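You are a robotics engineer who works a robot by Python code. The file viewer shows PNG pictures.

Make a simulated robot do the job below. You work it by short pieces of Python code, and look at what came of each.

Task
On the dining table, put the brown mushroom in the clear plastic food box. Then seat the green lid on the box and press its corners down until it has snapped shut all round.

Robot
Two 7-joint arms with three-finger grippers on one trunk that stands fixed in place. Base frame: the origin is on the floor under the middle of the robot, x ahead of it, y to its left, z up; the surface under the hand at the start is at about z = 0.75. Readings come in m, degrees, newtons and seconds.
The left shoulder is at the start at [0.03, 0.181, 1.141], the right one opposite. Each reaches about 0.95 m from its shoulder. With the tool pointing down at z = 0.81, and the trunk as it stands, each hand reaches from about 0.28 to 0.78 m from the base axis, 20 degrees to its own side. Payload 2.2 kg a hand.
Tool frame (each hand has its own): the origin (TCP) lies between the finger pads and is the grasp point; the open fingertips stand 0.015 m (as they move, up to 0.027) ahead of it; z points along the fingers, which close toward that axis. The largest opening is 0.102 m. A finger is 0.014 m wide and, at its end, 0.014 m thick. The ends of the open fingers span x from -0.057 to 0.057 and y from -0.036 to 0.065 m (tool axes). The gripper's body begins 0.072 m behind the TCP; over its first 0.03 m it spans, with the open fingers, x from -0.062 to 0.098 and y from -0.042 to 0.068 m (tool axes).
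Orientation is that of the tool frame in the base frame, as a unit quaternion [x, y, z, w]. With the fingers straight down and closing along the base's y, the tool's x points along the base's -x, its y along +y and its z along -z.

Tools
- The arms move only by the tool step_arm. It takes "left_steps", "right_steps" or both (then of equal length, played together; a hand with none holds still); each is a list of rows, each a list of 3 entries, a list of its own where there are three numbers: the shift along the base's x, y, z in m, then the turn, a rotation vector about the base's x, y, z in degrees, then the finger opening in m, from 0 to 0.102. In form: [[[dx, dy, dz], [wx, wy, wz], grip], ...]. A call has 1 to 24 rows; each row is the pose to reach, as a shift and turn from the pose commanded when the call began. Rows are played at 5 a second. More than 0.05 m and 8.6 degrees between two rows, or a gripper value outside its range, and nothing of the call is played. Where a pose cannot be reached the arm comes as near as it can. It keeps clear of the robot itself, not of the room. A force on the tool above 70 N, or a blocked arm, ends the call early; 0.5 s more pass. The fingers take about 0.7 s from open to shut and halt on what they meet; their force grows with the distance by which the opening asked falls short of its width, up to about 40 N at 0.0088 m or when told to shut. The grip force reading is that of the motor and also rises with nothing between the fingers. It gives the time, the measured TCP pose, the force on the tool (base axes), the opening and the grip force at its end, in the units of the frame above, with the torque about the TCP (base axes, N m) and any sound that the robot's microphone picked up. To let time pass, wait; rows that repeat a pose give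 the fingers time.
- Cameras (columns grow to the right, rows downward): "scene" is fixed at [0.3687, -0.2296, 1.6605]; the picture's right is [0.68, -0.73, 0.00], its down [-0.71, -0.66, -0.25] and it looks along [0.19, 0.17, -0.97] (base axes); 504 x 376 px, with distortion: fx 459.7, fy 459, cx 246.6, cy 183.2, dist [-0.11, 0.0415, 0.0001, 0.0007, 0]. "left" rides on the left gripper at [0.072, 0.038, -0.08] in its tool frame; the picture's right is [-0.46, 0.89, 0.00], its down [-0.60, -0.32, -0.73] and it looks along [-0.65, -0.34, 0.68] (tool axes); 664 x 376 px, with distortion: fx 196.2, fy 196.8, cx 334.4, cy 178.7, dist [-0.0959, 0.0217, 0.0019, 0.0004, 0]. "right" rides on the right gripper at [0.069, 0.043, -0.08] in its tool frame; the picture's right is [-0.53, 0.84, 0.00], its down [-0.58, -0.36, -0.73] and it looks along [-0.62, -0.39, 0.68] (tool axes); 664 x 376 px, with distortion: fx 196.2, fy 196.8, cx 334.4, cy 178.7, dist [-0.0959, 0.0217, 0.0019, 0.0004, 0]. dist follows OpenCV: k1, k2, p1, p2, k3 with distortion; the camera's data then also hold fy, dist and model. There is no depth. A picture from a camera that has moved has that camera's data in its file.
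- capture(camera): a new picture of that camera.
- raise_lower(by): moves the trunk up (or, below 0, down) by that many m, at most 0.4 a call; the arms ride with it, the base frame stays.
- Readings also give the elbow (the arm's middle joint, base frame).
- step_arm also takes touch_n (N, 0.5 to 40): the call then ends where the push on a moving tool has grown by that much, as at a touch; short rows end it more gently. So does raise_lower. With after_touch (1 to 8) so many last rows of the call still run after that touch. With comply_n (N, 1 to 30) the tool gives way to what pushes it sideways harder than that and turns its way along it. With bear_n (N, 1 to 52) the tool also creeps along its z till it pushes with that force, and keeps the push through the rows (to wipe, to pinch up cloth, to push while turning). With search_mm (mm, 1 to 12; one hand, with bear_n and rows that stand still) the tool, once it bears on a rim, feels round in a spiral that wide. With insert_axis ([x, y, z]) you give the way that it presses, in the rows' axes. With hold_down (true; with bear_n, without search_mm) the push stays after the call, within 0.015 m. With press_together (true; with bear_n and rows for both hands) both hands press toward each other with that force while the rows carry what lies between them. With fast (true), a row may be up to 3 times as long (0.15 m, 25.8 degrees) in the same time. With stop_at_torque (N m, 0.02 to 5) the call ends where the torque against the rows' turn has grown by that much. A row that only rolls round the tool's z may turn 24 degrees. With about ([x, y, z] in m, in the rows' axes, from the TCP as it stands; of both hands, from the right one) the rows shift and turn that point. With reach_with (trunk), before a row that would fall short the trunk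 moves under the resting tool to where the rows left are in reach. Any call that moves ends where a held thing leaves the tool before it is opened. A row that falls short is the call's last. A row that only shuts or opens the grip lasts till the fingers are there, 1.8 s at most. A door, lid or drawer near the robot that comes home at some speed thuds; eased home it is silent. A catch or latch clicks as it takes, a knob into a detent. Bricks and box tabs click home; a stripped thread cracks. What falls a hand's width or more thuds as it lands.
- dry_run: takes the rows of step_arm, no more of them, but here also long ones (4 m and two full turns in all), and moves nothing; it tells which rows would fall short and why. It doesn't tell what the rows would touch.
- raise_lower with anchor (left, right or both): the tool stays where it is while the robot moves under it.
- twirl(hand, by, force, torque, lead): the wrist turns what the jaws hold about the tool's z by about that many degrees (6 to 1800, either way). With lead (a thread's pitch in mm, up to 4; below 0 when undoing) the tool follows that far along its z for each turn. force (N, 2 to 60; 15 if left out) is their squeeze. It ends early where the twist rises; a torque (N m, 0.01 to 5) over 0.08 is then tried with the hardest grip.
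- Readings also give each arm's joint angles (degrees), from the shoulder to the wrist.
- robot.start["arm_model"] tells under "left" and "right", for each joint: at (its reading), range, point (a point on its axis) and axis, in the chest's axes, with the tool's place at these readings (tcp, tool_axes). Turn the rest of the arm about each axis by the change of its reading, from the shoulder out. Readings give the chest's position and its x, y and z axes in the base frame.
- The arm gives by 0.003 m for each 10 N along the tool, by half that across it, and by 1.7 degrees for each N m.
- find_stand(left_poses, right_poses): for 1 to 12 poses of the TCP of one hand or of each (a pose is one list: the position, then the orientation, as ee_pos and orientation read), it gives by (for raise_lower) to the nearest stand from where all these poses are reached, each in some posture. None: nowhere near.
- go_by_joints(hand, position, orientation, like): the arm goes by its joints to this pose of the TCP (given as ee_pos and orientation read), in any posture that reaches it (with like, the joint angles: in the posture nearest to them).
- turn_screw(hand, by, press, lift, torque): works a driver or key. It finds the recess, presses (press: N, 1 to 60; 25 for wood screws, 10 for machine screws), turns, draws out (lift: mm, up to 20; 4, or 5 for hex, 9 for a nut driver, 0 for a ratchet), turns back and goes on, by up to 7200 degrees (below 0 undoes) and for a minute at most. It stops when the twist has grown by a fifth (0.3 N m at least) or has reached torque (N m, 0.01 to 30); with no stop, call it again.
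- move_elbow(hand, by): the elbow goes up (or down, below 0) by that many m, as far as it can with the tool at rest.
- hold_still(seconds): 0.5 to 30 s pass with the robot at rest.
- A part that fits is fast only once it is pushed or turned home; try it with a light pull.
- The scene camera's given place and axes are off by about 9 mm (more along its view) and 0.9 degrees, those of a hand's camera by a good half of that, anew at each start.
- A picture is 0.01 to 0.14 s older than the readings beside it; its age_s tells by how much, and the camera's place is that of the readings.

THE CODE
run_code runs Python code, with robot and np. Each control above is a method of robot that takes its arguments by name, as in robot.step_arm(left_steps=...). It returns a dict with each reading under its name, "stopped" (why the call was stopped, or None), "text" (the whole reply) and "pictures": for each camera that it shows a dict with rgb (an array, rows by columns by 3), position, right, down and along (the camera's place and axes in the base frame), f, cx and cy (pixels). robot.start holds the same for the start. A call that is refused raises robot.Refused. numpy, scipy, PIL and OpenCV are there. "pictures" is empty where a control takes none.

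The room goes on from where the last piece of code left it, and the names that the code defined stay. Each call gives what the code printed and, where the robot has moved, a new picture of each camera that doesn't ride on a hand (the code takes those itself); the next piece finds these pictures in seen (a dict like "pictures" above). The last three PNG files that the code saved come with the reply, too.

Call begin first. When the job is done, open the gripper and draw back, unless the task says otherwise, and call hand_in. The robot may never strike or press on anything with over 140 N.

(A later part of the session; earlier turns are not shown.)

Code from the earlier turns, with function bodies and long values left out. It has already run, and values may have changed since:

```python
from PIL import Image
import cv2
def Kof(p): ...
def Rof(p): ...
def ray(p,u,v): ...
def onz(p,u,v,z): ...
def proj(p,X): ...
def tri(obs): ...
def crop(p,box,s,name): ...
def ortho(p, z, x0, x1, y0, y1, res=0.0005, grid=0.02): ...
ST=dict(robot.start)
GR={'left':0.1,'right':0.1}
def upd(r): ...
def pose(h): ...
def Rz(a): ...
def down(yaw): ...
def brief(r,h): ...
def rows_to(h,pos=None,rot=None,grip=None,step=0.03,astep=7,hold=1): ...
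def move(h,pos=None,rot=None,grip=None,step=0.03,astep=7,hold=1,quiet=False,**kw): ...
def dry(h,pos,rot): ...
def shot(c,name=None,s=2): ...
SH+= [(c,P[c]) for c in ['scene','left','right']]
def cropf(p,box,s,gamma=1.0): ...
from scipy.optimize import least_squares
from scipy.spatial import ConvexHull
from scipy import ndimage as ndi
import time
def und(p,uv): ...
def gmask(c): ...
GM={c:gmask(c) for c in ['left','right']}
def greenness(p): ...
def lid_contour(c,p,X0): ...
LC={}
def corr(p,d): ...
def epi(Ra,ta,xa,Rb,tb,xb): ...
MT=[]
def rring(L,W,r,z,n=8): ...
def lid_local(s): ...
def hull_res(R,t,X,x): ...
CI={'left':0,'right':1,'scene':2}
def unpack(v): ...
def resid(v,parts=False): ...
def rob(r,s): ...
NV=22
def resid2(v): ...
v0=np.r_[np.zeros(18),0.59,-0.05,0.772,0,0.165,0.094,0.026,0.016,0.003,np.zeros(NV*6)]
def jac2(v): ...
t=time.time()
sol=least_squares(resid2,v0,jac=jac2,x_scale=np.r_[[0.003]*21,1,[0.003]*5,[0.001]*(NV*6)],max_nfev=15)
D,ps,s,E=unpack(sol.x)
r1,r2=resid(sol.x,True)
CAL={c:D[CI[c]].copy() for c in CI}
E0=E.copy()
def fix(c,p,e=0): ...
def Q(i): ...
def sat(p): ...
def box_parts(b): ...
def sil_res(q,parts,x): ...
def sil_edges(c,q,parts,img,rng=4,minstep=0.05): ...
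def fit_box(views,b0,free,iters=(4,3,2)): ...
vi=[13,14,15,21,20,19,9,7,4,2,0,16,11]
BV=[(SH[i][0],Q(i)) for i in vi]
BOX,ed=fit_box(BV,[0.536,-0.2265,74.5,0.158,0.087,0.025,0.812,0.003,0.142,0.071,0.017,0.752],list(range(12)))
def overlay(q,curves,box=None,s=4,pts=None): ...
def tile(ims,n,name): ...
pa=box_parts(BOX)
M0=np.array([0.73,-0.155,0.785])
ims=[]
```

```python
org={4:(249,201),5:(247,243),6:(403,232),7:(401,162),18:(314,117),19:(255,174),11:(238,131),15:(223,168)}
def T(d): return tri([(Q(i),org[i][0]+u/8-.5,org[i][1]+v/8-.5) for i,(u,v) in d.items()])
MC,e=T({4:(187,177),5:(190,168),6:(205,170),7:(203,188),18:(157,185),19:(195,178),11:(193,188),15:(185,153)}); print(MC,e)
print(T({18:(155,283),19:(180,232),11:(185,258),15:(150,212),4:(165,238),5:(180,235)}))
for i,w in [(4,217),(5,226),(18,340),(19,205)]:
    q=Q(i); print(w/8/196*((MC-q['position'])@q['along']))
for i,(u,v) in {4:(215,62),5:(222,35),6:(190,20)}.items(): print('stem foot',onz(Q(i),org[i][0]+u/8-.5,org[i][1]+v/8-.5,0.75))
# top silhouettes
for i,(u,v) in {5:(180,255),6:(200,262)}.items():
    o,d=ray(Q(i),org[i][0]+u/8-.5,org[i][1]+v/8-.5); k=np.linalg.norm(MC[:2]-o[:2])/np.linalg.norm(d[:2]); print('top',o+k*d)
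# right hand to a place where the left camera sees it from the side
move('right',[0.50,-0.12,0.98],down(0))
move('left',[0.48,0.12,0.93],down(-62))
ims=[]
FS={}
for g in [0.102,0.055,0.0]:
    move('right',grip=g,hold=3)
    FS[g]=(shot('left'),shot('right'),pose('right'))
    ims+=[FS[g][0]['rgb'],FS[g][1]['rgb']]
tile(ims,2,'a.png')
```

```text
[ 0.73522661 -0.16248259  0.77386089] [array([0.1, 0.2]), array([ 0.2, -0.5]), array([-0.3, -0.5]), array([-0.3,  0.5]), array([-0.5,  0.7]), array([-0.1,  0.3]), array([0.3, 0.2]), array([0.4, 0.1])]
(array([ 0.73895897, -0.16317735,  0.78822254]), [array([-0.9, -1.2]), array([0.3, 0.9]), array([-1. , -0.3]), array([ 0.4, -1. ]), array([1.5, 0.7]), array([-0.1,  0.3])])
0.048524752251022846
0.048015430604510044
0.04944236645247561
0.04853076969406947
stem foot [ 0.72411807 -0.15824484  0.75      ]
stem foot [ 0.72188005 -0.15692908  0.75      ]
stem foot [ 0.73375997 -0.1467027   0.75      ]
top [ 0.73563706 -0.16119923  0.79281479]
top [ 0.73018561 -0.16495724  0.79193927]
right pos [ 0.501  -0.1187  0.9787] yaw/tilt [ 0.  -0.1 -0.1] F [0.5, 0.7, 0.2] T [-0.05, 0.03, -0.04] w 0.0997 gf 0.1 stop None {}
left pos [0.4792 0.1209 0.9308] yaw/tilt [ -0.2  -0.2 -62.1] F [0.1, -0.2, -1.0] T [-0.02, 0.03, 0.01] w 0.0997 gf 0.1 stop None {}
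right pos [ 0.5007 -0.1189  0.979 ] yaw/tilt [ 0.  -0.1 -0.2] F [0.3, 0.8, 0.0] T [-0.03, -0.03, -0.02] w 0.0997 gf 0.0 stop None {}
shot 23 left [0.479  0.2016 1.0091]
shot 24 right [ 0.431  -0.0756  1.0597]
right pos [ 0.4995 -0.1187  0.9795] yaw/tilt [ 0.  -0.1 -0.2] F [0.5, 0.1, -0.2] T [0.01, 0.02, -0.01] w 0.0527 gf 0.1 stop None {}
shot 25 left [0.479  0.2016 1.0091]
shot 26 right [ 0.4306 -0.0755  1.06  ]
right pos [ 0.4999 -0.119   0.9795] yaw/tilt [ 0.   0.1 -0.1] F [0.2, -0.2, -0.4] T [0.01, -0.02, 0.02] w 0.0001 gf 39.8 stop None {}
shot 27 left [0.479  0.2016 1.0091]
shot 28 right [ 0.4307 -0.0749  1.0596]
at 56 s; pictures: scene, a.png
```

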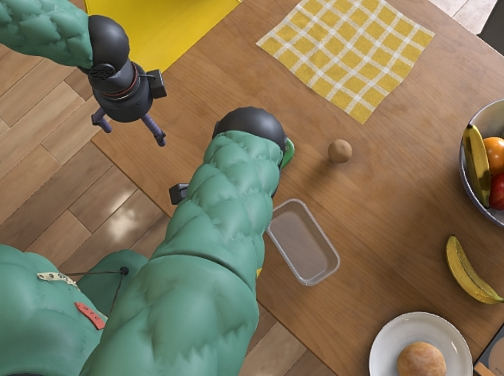

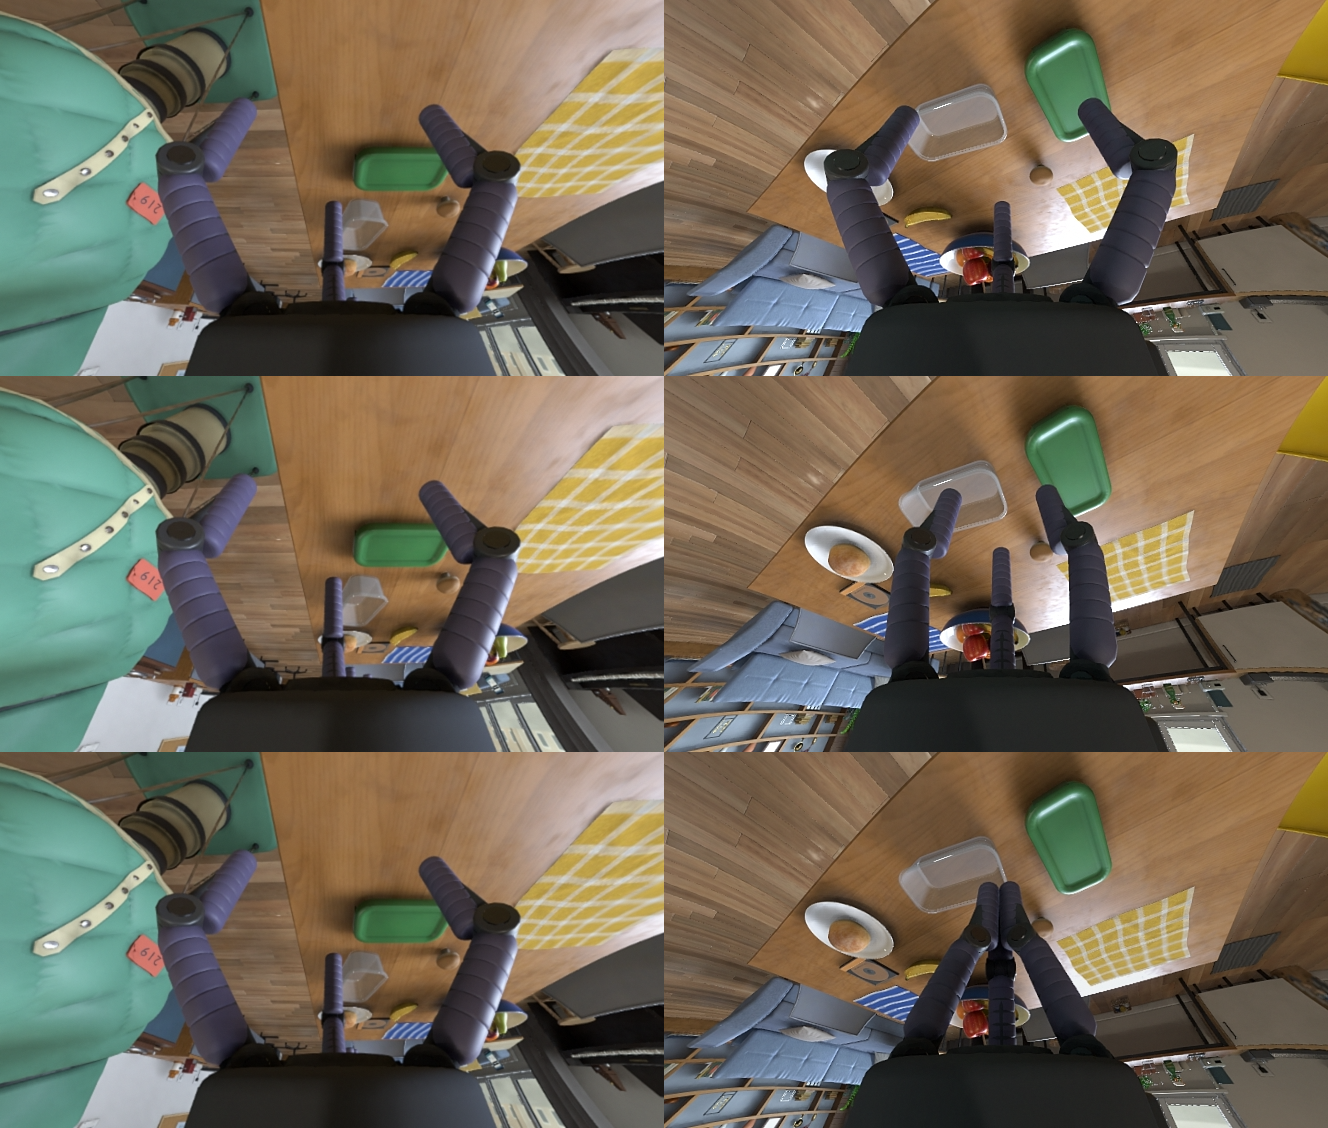

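```python
def fingerview(c,p,ps_,ang=90,res=0.00025):
    t,R=ps_; q=fix(c,p)
    rs=np.arange(-0.01,0.09,res); zs=np.arange(-0.07,0.04,res)
    Z,Rr=np.meshgrid(zs,rs,indexing='ij')
    X=np.stack([Rr.ravel()*np.cos(np.radians(ang)),Rr.ravel()*np.sin(np.radians(ang)),Z.ravel()],1)
    uv=proj(q,R.apply(X)+t).reshape(Z.shape+(2,)).astype(np.float32)
    im=cv2.remap((255*(p['rgb']/255.)**0.6).astype(np.uint8),uv[...,0],uv[...,1],cv2.INTER_CUBIC)
    for r in np.arange(0,0.09,0.01):
        x=int((r+0.01)/res); im[::4,x]=255; cv2.putText(im,f'{r*1000:.0f}',(x+2,12),0,0.4,(255,255,0),1)
    for z in np.arange(-0.06,0.04,0.01):
        y=int((z+0.07)/res); im[y,::4]=255; cv2.putText(im,f'{z*1000:.0f}',(2,y-2),0,0.4,(255,255,0),1)
    return im
tile([fingerview('right',FS[g][1],FS[g][2],a) for a in (90,-30) for g in FS],3,'a.png')
```

```text
at 56 s; pictures: a.png
```

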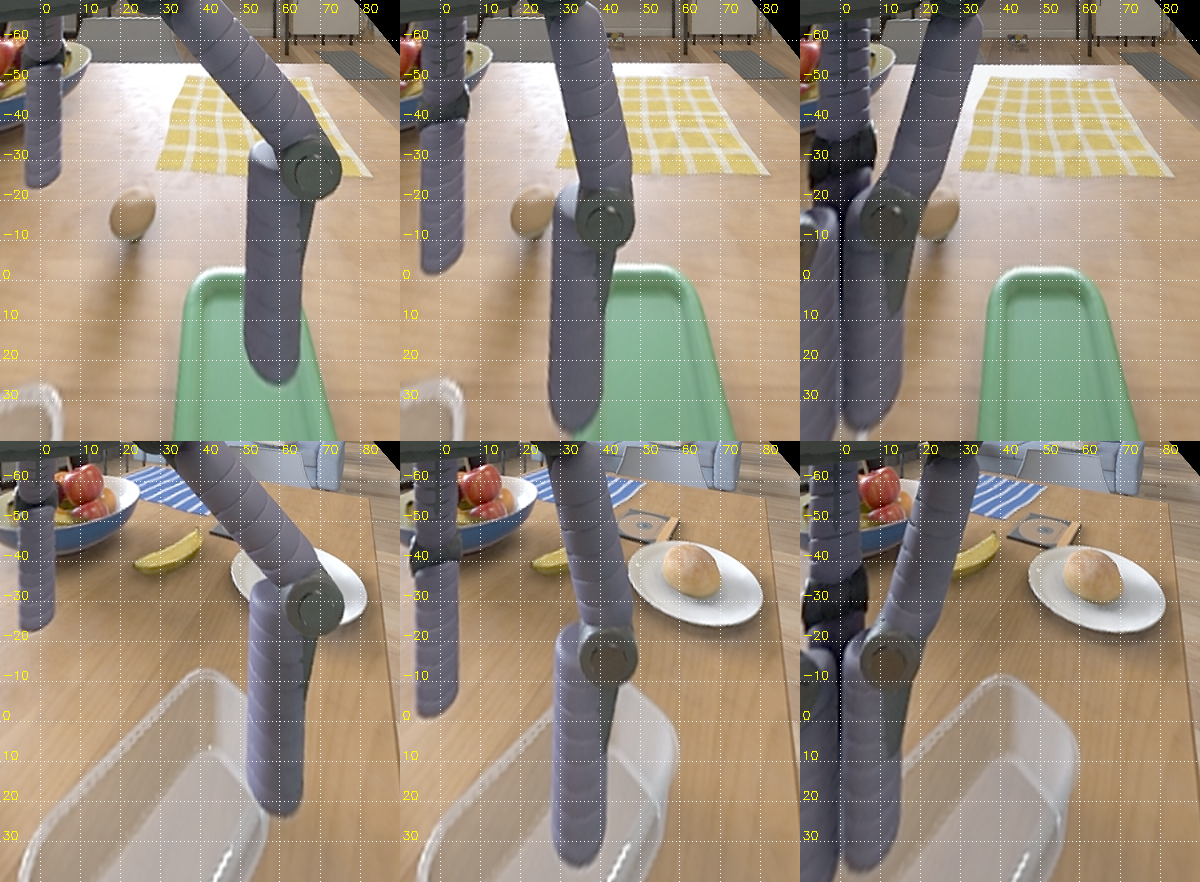

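```python
move('left',[0.48,0.22,0.96],down(0))
move('right',[0.62,-0.16,0.92],down(75),grip=0.075)
dry('right',[MC[0],MC[1],0.793],down(75))
move('right',[MC[0],MC[1],0.85],down(75),hold=2)
move('right',[MC[0],MC[1],0.835],down(75),hold=2)
p=shot('right'); q=fix('right',p)
circ=lambda c,r: np.c_[c[0]+r*np.cos(np.linspace(0,2*np.pi,30)),c[1]+r*np.sin(np.linspace(0,2*np.pi,30)),np.full(30,c[2])]
Image.fromarray(overlay(q,[circ(MC,0.0243)],box=(180,20,500,260),s=4)).save('a.png')
```

```text
left pos [0.4804 0.2181 0.9586] yaw/tilt [-0.2  0.2 -0.2] F [1.1, 0.0, -0.6] T [-0.01, 0.03, 0.02] w 0.0997 gf 0.0 stop None {}
right pos [ 0.6205 -0.1598  0.9207] yaw/tilt [ 0.5  0.1 74.9] F [0.0, 0.6, 0.4] T [-0.03, 0.02, 0.0] w 0.0734 gf 0.0 stop None {}
every row is in reach
right pos [ 0.7353 -0.1636  0.8492] yaw/tilt [-0.2  0.  75.5] F [-0.1, 0.6, 0.4] T [-0.01, 0.01, -0.01] w 0.0734 gf 0.1 stop None {}
right pos [ 0.7352 -0.1622  0.8362] yaw/tilt [-0.1  0.  74.9] F [1.6, 0.1, -0.1] T [0.02, 0.03, -0.01] w 0.0734 gf 0.1 stop None {}
shot 29 right [ 0.676  -0.2157  0.9165]
at 65 s; pictures: scene, a.png
```

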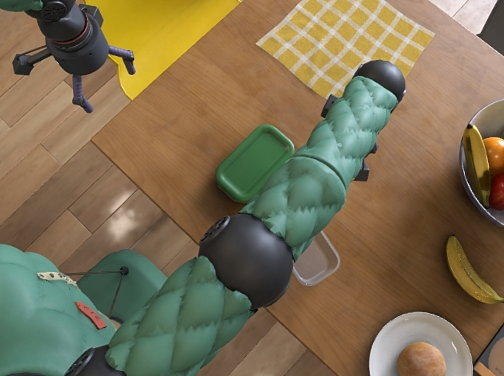

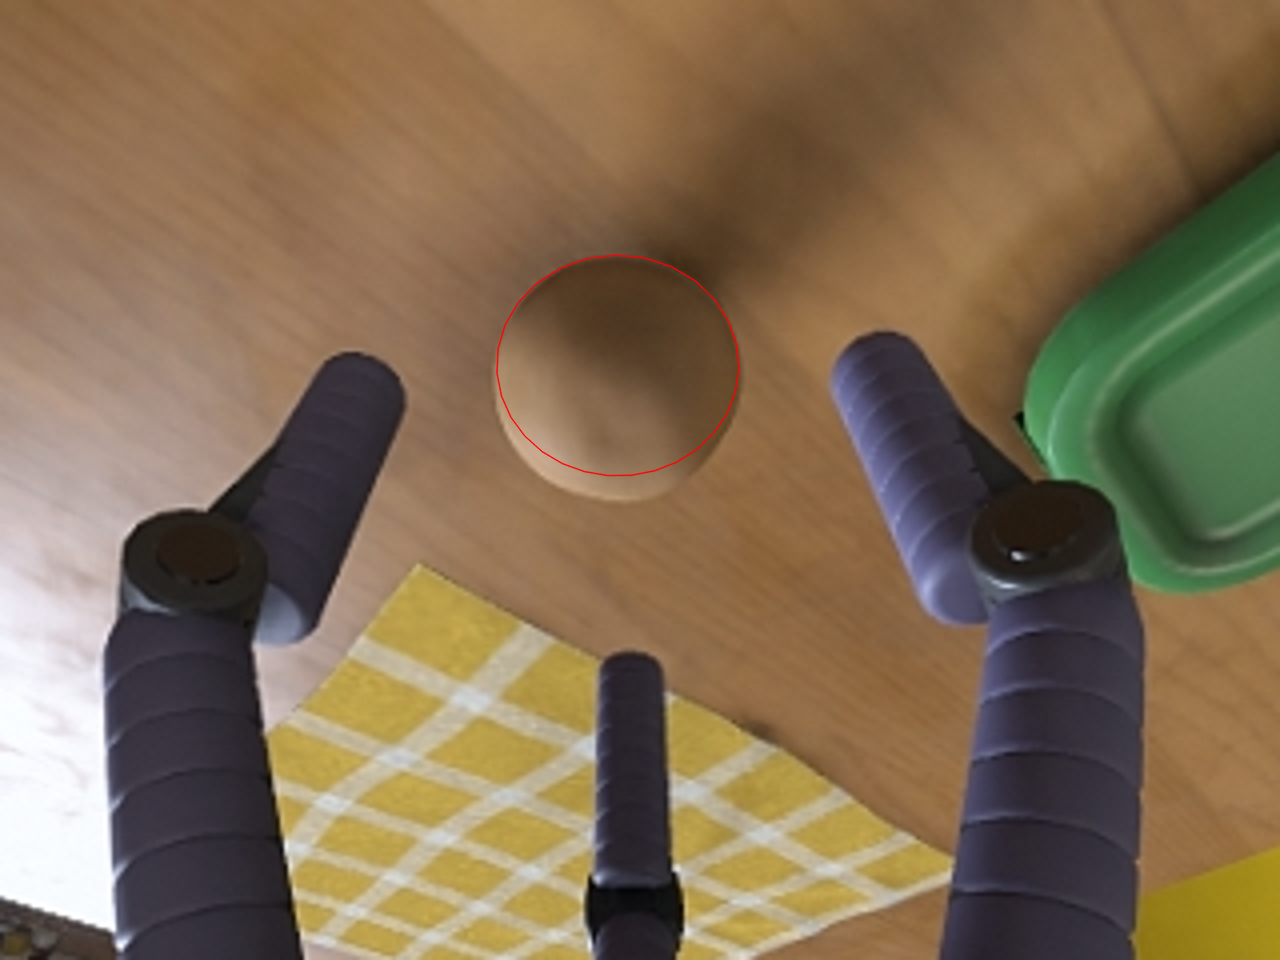

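```python
def grip(h,g,n=4):
    GR[h]=g; r=upd(robot.step_arm(**{h+'_steps':[[[0,0,0],[0,0,0],g]]*n})); brief(r,h); return r
r=move('right',[MC[0]+0.0005,MC[1],0.791],down(75),step=0.008,touch_n=5,hold=2)
if not r['stopped']:
    grip('right',0.056)
    shot('right','a.png')
    grip('right',0.046)
    shot('right','b.png')
```

```text
right pos [ 0.7354 -0.1617  0.7902] yaw/tilt [-0.1 -0.2 74.9] F [-0.6, 0.0, 0.3] T [0.0, 0.03, -0.02] w 0.0734 gf 0.0 stop None {}
right pos [ 0.7357 -0.1617  0.7904] yaw/tilt [-0.1 -0.2 74.9] F [-0.3, 0.5, -0.7] T [-0.04, 0.01, 0.03] w 0.054 gf 0.1 stop None {}
shot 30 right [ 0.6752 -0.2173  0.8702]
right pos [ 0.7355 -0.162   0.7904] yaw/tilt [ 0.  -0.1 74.9] F [0.6, 0.1, 0.0] T [0.01, 0.01, 0.02] w 0.0451 gf 4.7 stop None {}
shot 31 right [ 0.6751 -0.2175  0.8703]
at 70 s; pictures: scene, a.png, b.png
```

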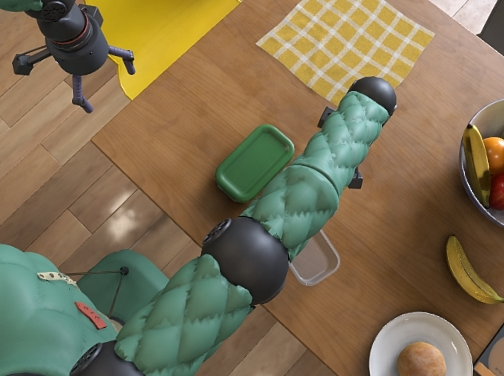

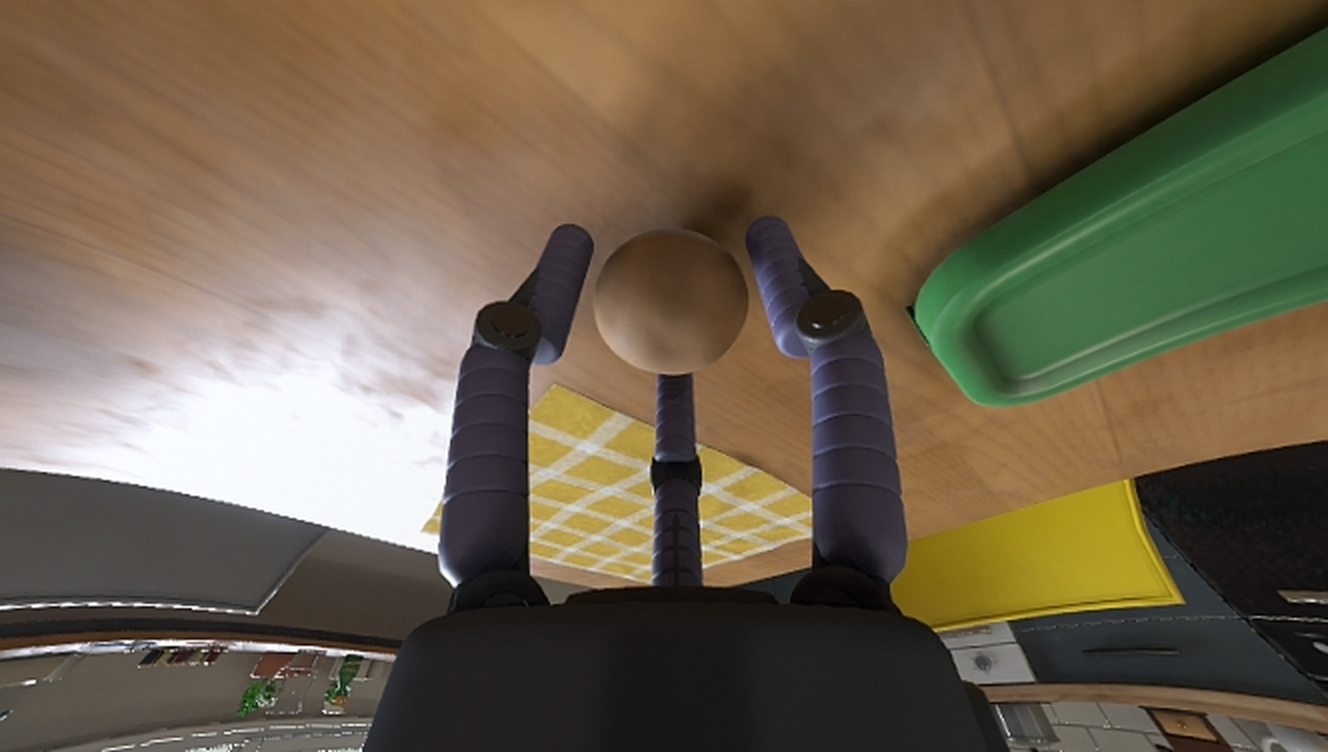

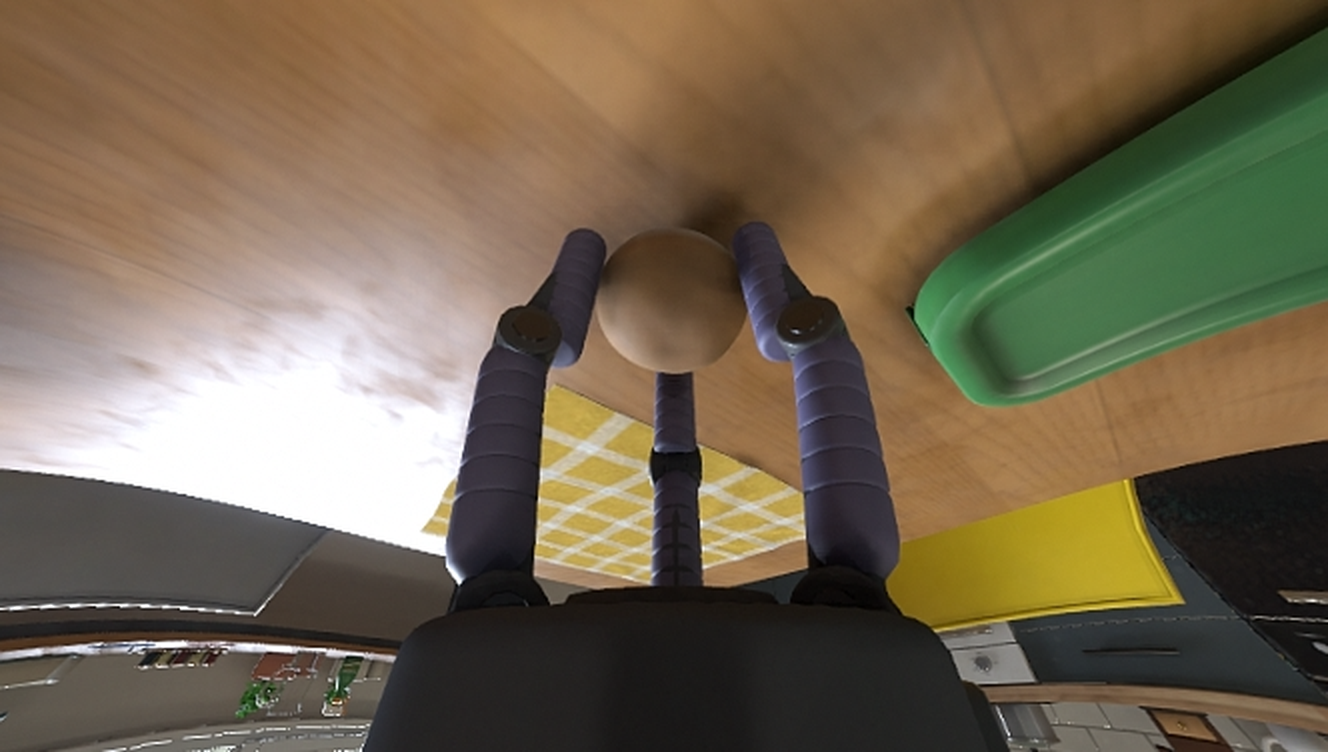

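```python
r=move('right',[0.7355,-0.162,0.865],down(75),step=0.012)
shot('right','a.png')
if not r['stopped'] and r['right_grip_force']>2:
    uL=Rz(BOX[2]).apply([1,0,0]); uW=Rz(BOX[2]).apply([0,1,0])
    BC=np.array([BOX[0],BOX[1],0])
    tgt=BC-0.0065*uW
    r=move('right',tgt+[0,0,0.865],down(75),step=0.02,hold=2)
    r=move('right',tgt+[0,0,0.855],down(75),step=0.02,hold=2)
    shot('right','b.png'); print(tgt)
```

```text
right pos [ 0.7364 -0.1621  0.8643] yaw/tilt [ 0.  -0.1 74.9] F [-1.1, 0.3, -1.1] T [0.01, -0.03, -0.02] w 0.0451 gf 5.0 stop None {}
shot 32 right [ 0.6754 -0.216   0.9443]
right pos [ 0.6535 -0.1914  0.8632] yaw/tilt [ 0.  -0.1 74.9] F [1.4, -0.1, -0.2] T [-0.03, 0.05, 0.03] w 0.0439 gf 0.2 stop stopped in row 7 (right hand): the held thing left the tool; the commanded pose is now the measured one {}
right pos [ 0.5431 -0.2268  0.8574] yaw/tilt [-0.1 -0.5 74.9] F [-0.1, -0.8, 0.0] T [0.0, -0.01, -0.02] w 0.0439 gf 0.0 stop None {}
shot 33 right [ 0.4834 -0.2811  0.9358]
[ 0.54252885 -0.22831839  0.        ]
at 75 s; pictures: scene, a.png, b.png
```

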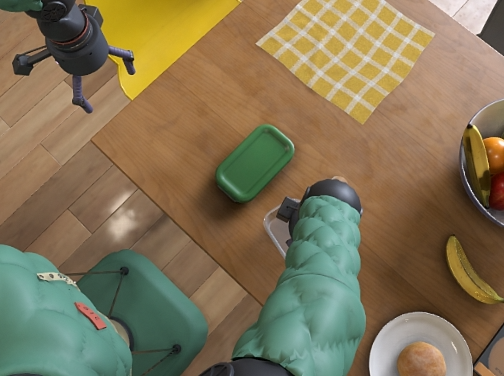

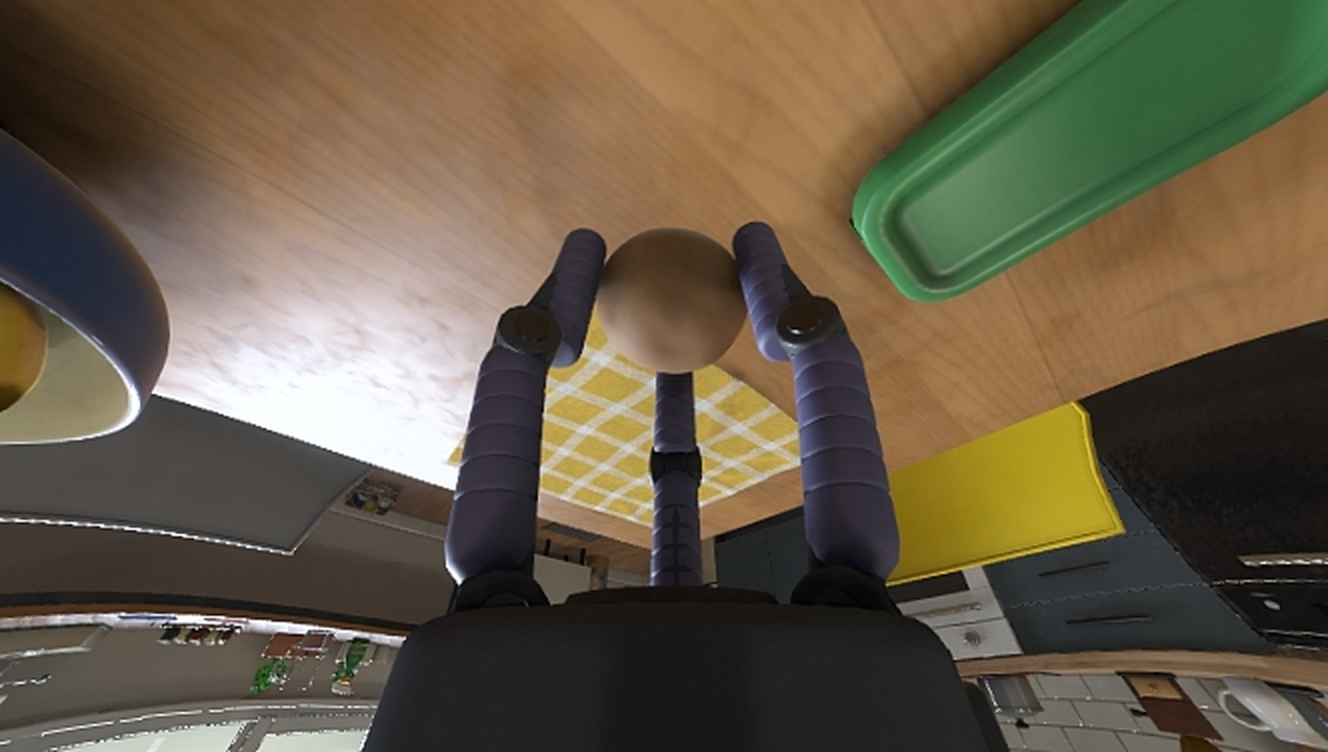

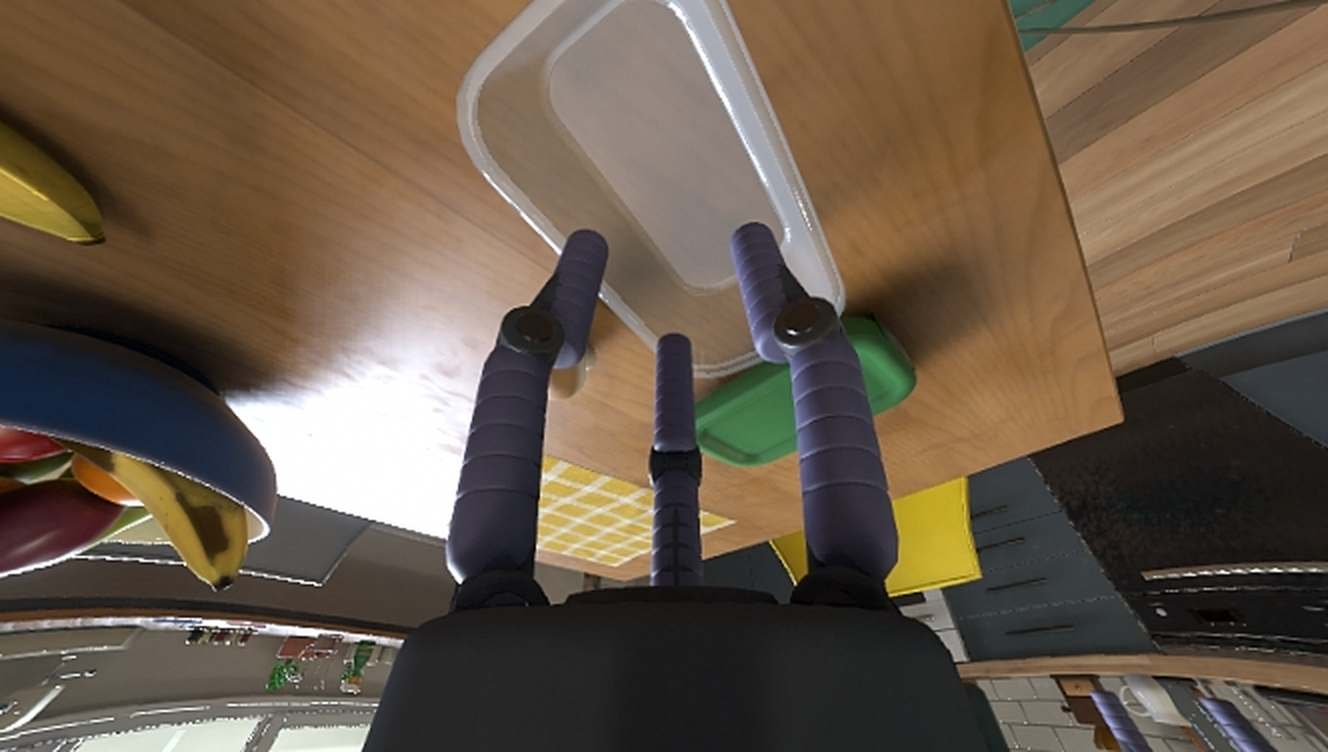

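```python
print(ST['text'])
move('right',[0.60,-0.21,0.87],down(32),grip=0.09,hold=2)
i1=len(SH); p1=shot('right','a.png')
move('right',[0.67,-0.27,0.85],down(115),hold=2)
p2=shot('right','b.png')
```

```text
clock: 75.3
left_ee_pos: [0.481, 0.2174, 0.9569]
left_orientation: [0.003, 1.0, -0.002, -0.002]
left_force: [0.4, -0.1, -0.2]
left_mean force: [0.23, 0.17, -0.3]
left_wrist_torque: [0.02, -0.01, -0.03]
left_gripper_width: 0.0997
left_grip_force: 0.0
left_joint angles: [2.3, 21.2, 13.4, 107.3, -30.8, 41.6, 21.3]
left_elbow: [0.235, 0.2956, 1.4247]
right_ee_pos: [0.5431, -0.2268, 0.8574]
right_orientation: [-0.608, 0.794, -0.001, 0.004]
right_force: [-0.1, -0.8, 0.0]
right_mean force: [-0.29, -0.16, -0.32]
right_wrist_torque: [0.0, -0.01, -0.02]
right_gripper_width: 0.0439
right_grip_force: 0.0
right_joint angles: [6.9, 34.2, 21.6, 89.0, -34.0, 37.0, -54.1]
right_elbow: [0.3097, -0.2902, 1.3411]
right joints allow a turn about the tool's z of: [230.0, -120.0]
trunk travel left (down, up): [-0.224, 0.316]
chest position: [0.0038, -0.0001, 1.1386]
chest axes: [[1.0, 0.0001, -0.0032], [-0.0001, 1.0, 0.0], [0.0032, 0.0, 1.0]]
right pos [ 0.6006 -0.2109  0.8699] yaw/tilt [ 0.   0.2 32.2] F [0.5, -0.3, 0.5] T [-0.02, 0.0, 0.01] w 0.0877 gf 0.1 stop None {}
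shot 34 right [ 0.5189 -0.2101  0.95  ]
right pos [ 0.6685 -0.2701  0.8504] yaw/tilt [  0.3  -0.3 115. ] F [-0.5, -0.2, 1.0] T [-0.02, 0.03, 0.01] w 0.0877 gf 0.2 stop None {}
shot 35 right [ 0.6581 -0.3507  0.9292]
at 81 s; pictures: scene, a.png, b.png
```

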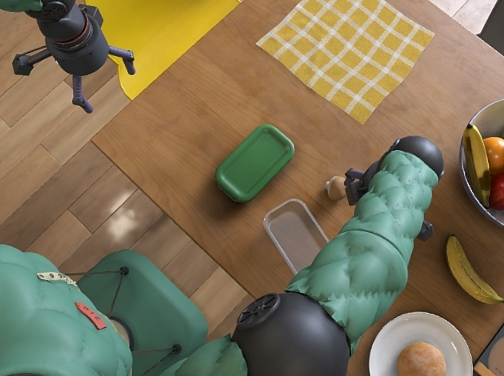

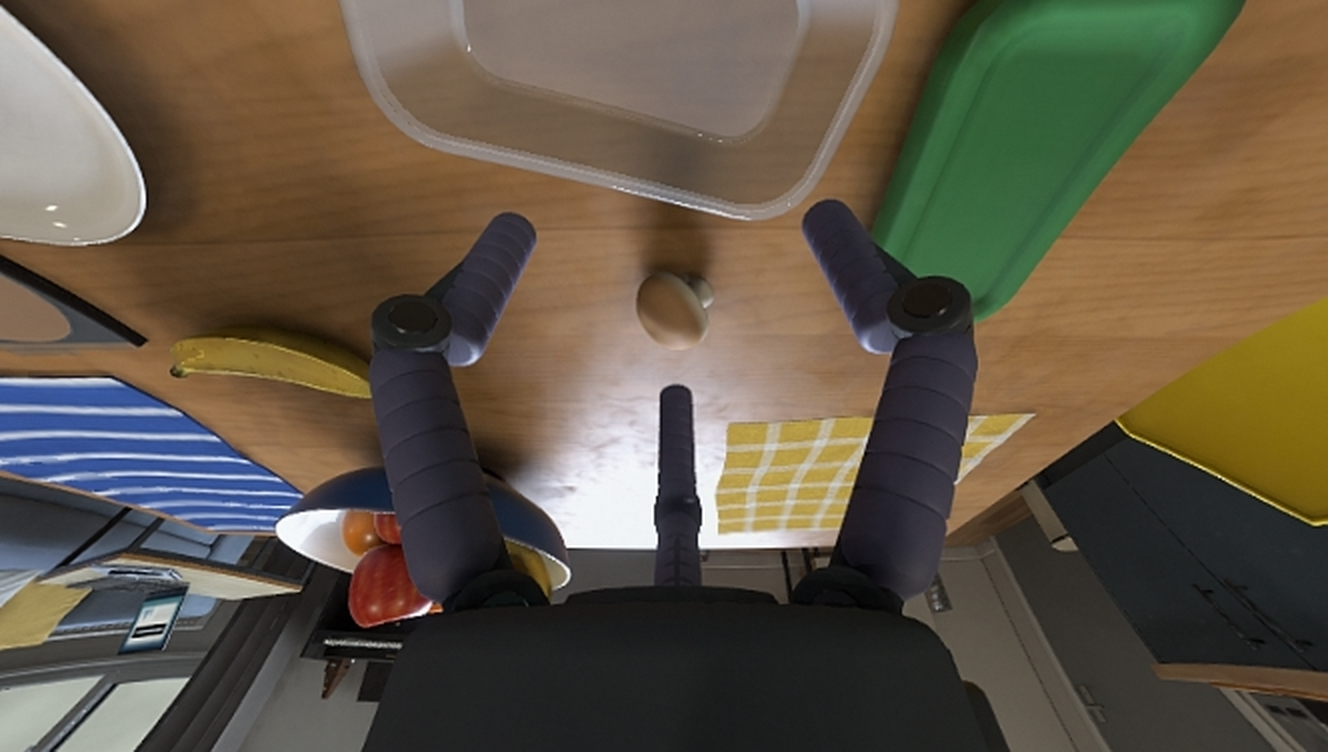

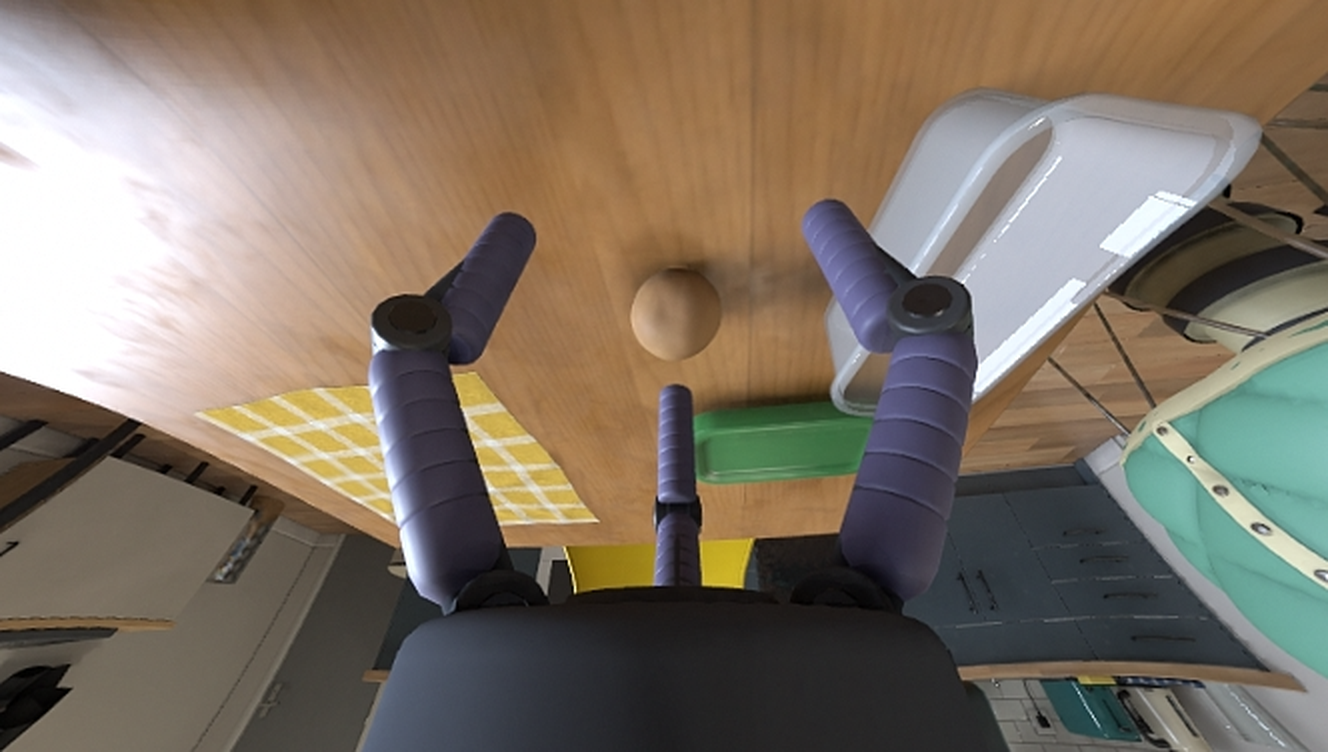

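```python
M1,e=tri([(fix('right',p1),336-.25,155-.25),(fix('right',p2),338-.25,157-.25)]); print(M1,e)
move('right',[M1[0]-0.03,M1[1],0.86],down(32),hold=2)
p3=shot('right')
move('right',[M1[0],M1[1]+0.04,0.86],down(-58),hold=2)
p4=shot('right')
MV=[fix('right',p) for p in (p1,p2,p3,p4)]
ims=[];O=[]
for q in MV:
    u,v=proj(q,M1)[0].astype(int); O.append((u-40,v-40)); ims.append(np.array(cropf(q,(u-40,v-40,u+40,v+40),6,0.8)))
tile(ims,2,'a.png'); print(O)
```

```text
[ 0.67268353 -0.20878153  0.7689314 ] [array([-0. , -0.1]), array([-0.1,  0.1])]
right pos [ 0.6438 -0.2078  0.8587] yaw/tilt [ 0.1  0.3 31.9] F [-0.1, 0.2, 0.2] T [0.04, 0.0, 0.0] w 0.0877 gf 0.0 stop None {}
shot 36 right [ 0.5629 -0.2072  0.9394]
right pos [ 0.6725 -0.1689  0.8617] yaw/tilt [  0.   0. -58.] F [-0.1, 0.0, -0.4] T [-0.03, -0.04, 0.01] w 0.0877 gf 0.1 stop None {}
shot 37 right [ 0.6733 -0.0883  0.9399]
[(np.int64(295), np.int64(114)), (np.int64(297), np.int64(116)), (np.int64(293), np.int64(88)), (np.int64(294), np.int64(95))]
at 87 s; pictures: scene, a.png
```

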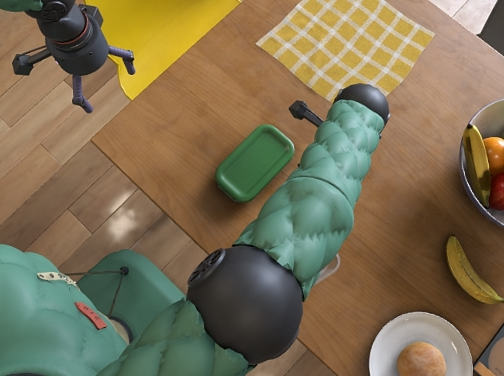

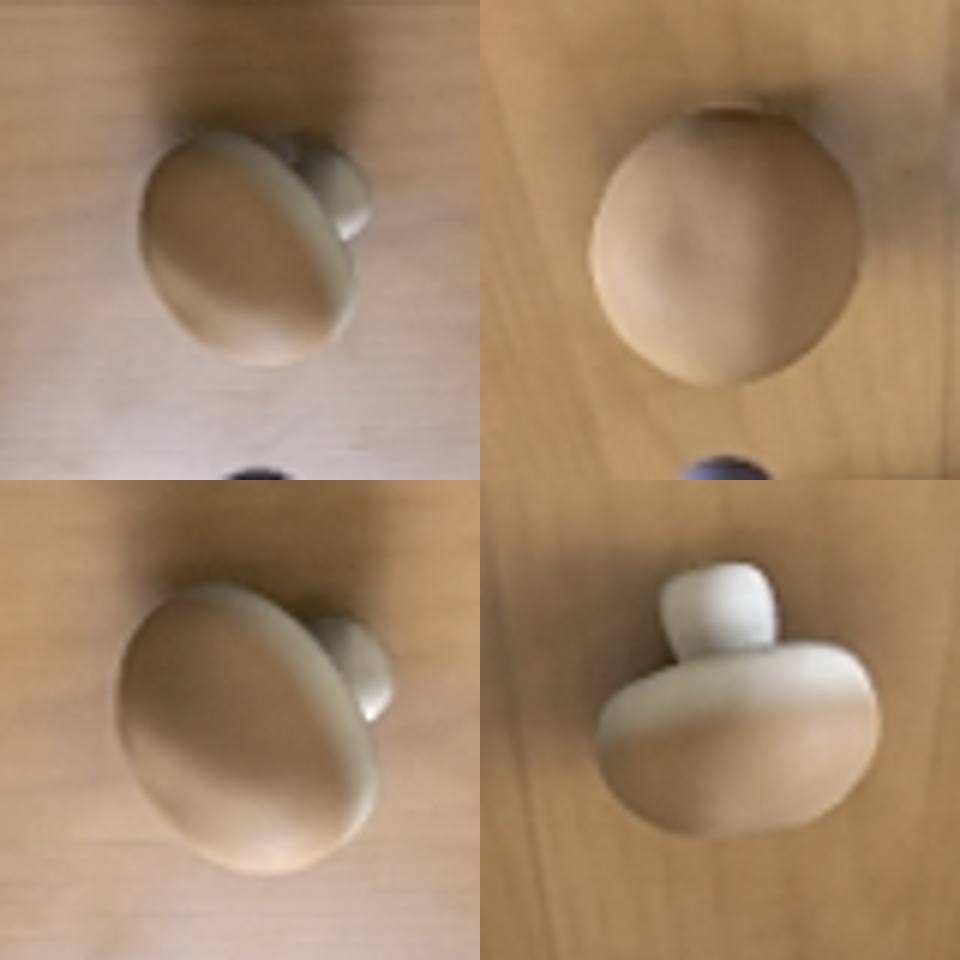

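```python
def T2(d): return tri([(MV[i],O[i][0]+u/6-.5,O[i][1]+v/6-.5) for i,(u,v) in d.items()])
cap,e=T2({0:(247,248),1:(247,248),2:(248,250),3:(258,262)}); print(cap,e)
st,e=T2({0:(335,195),2:(355,188),3:(240,125)}); print(st,e)
az=np.degrees(np.arctan2(*(st-cap)[[1,0]])); print('az',az)
yaw=az-30
g=cap+0.002*np.array([np.cos(np.radians(az)),np.sin(np.radians(az)),0])
move('right',[g[0],g[1],0.85],down(yaw),grip=0.072,hold=2)
move('right',[g[0],g[1],0.825],down(yaw),hold=2)
r=move('right',[g[0],g[1],0.782],down(yaw),step=0.008,touch_n=4,hold=2)
shot('right','a.png')
if not r['stopped']:
    grip('right',0.052)
    r=grip('right',0.040)
    shot('right','b.png')
```

```text
[ 0.67318817 -0.20944946  0.7702112 ] [array([-0.5,  0.9]), array([-0.5,  0.3]), array([-0.9,  0.2]), array([-1.4, -1.6])]
[ 0.6702558  -0.19080259  0.75627502] [array([-0.2,  0.6]), array([-1. ,  0.7]), array([-1.3, -1.5])]
az 98.93701108004295
right pos [ 0.6718 -0.2077  0.8479] yaw/tilt [ 0.  0. 69.] F [0.8, 0.4, 0.4] T [0.01, -0.04, 0.01] w 0.0695 gf 0.0 stop None {}
right pos [ 0.6739 -0.2072  0.8272] yaw/tilt [ 0.  -0.1 68.9] F [1.0, 0.2, 0.0] T [0.01, 0.02, 0.01] w 0.0695 gf 0.0 stop None {}
right pos [ 0.6727 -0.2089  0.7802] yaw/tilt [-0.1  0.  68.9] F [0.0, 0.0, 0.7] T [-0.01, 0.03, 0.0] w 0.0695 gf 0.0 stop None {}
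shot 38 right [ 0.6079 -0.2559  0.8601]
right pos [ 0.6723 -0.2088  0.7804] yaw/tilt [ 0.   0.  68.9] F [-0.3, -0.5, -0.5] T [-0.01, -0.01, -0.02] w 0.0496 gf 0.0 stop None {}
right pos [ 0.6723 -0.2083  0.7801] yaw/tilt [ 0.   0.  68.9] F [-0.1, -0.6, 0.9] T [-0.02, -0.01, -0.01] w 0.0396 gf 8.3 stop None {}
shot 39 right [ 0.6075 -0.2556  0.8598]
at 97 s; pictures: scene, a.png, b.png
```

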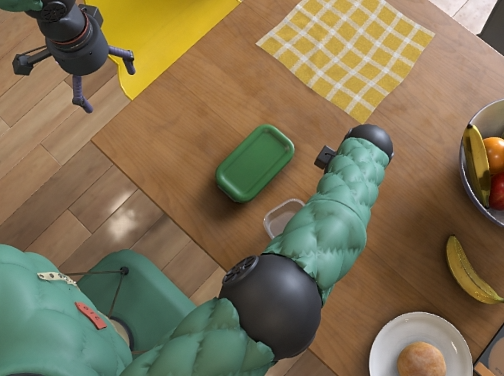

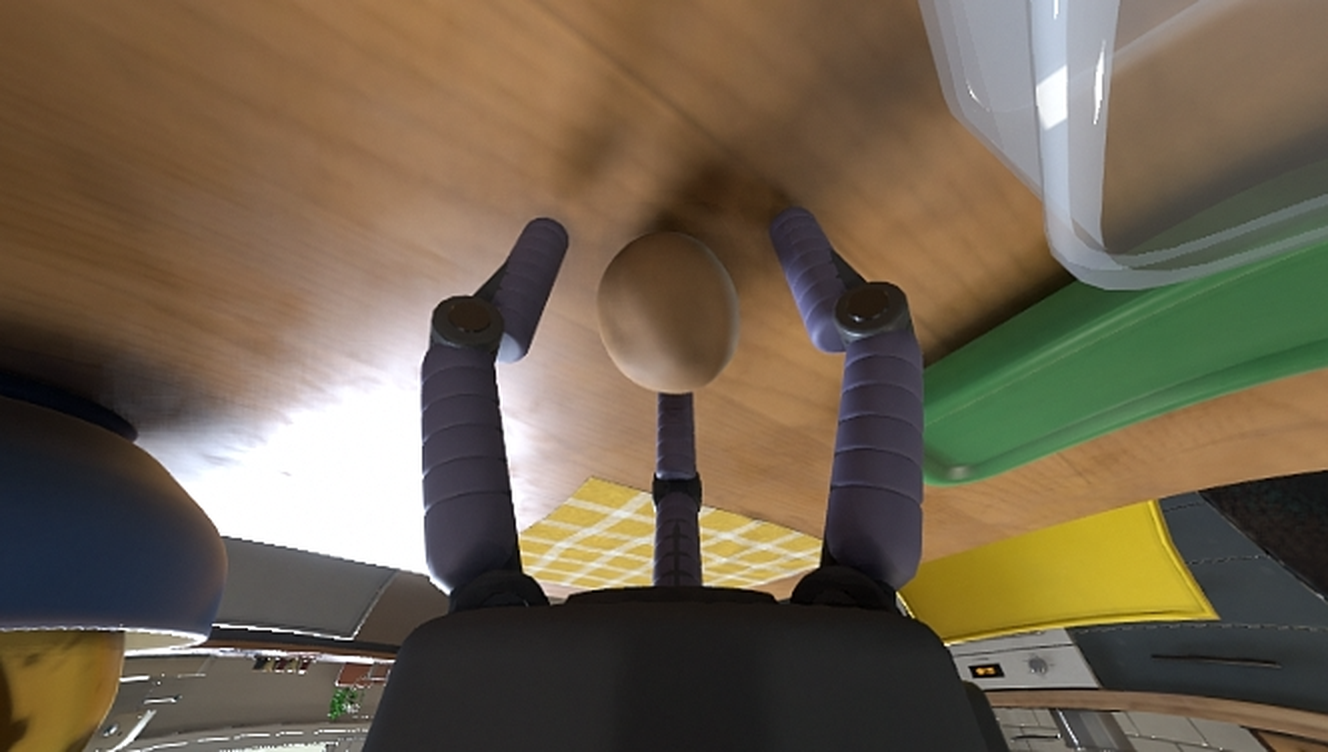

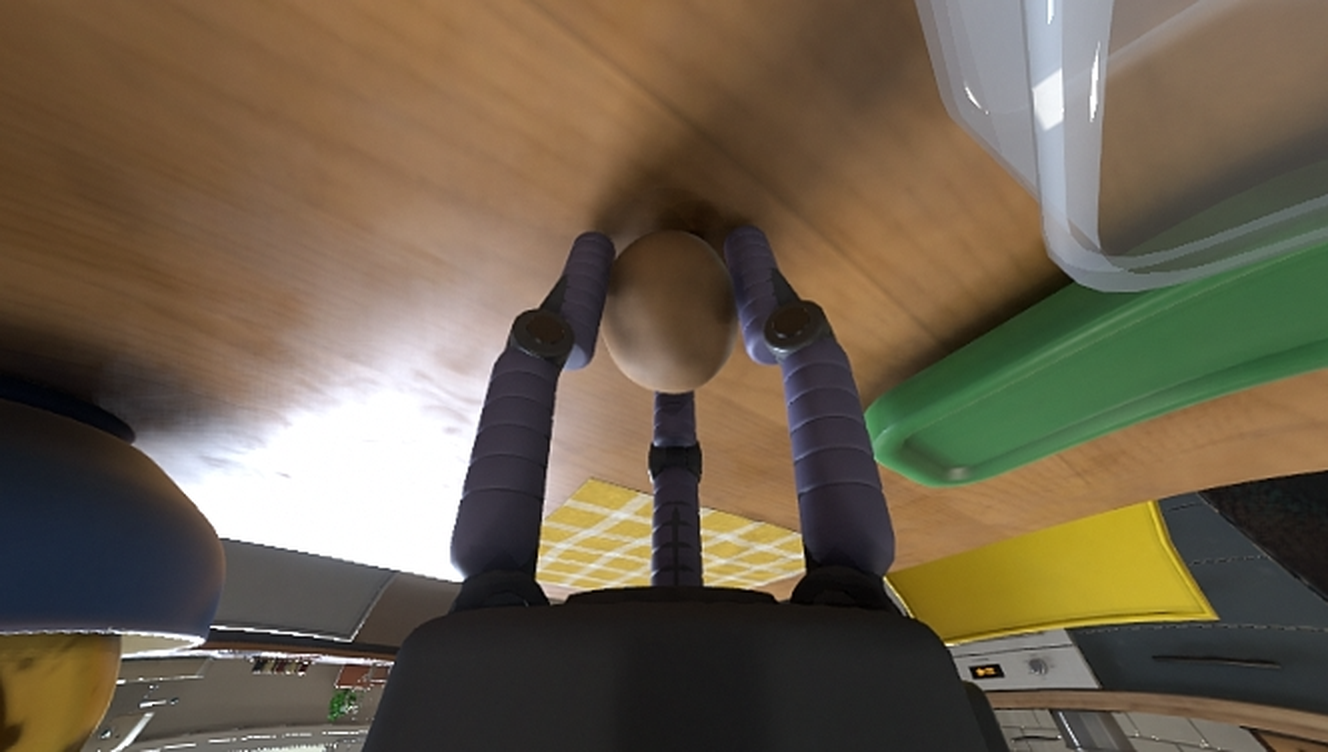

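```python
r=grip('right',0.036)
r=move('right',[g[0],g[1],0.792],down(yaw),step=0.005,hold=2)
for k in range(2):
    r=upd(robot.hold_still(seconds=1.5)); brief(r,'right')
shot('right','a.png')
```

```text
right pos [ 0.6704 -0.2081  0.7804] yaw/tilt [ 0.1  0.2 68.9] F [-0.2, 0.4, -1.0] T [0.0, 0.03, 0.01] w 0.0385 gf 19.4 stop None {}
right pos [ 0.675  -0.2078  0.7927] yaw/tilt [-0.1 -0.2 68.7] F [0.5, -0.5, 0.0] T [0.02, -0.01, 0.01] w 0.0385 gf 19.1 stop None {}
right pos [ 0.675  -0.2078  0.7927] yaw/tilt [-0.1 -0.1 68.7] F [-0.6, 0.0, -1.5] T [0.01, -0.04, 0.0] w 0.0385 gf 19.5 stop None {}
right pos [ 0.675  -0.2078  0.7927] yaw/tilt [-0.1 -0.1 68.7] F [-0.9, -1.1, 0.2] T [-0.03, 0.02, 0.03] w 0.0385 gf 19.3 stop None {}
shot 40 right [ 0.6097 -0.2549  0.8721]
at 103 s; pictures: scene, a.png
```

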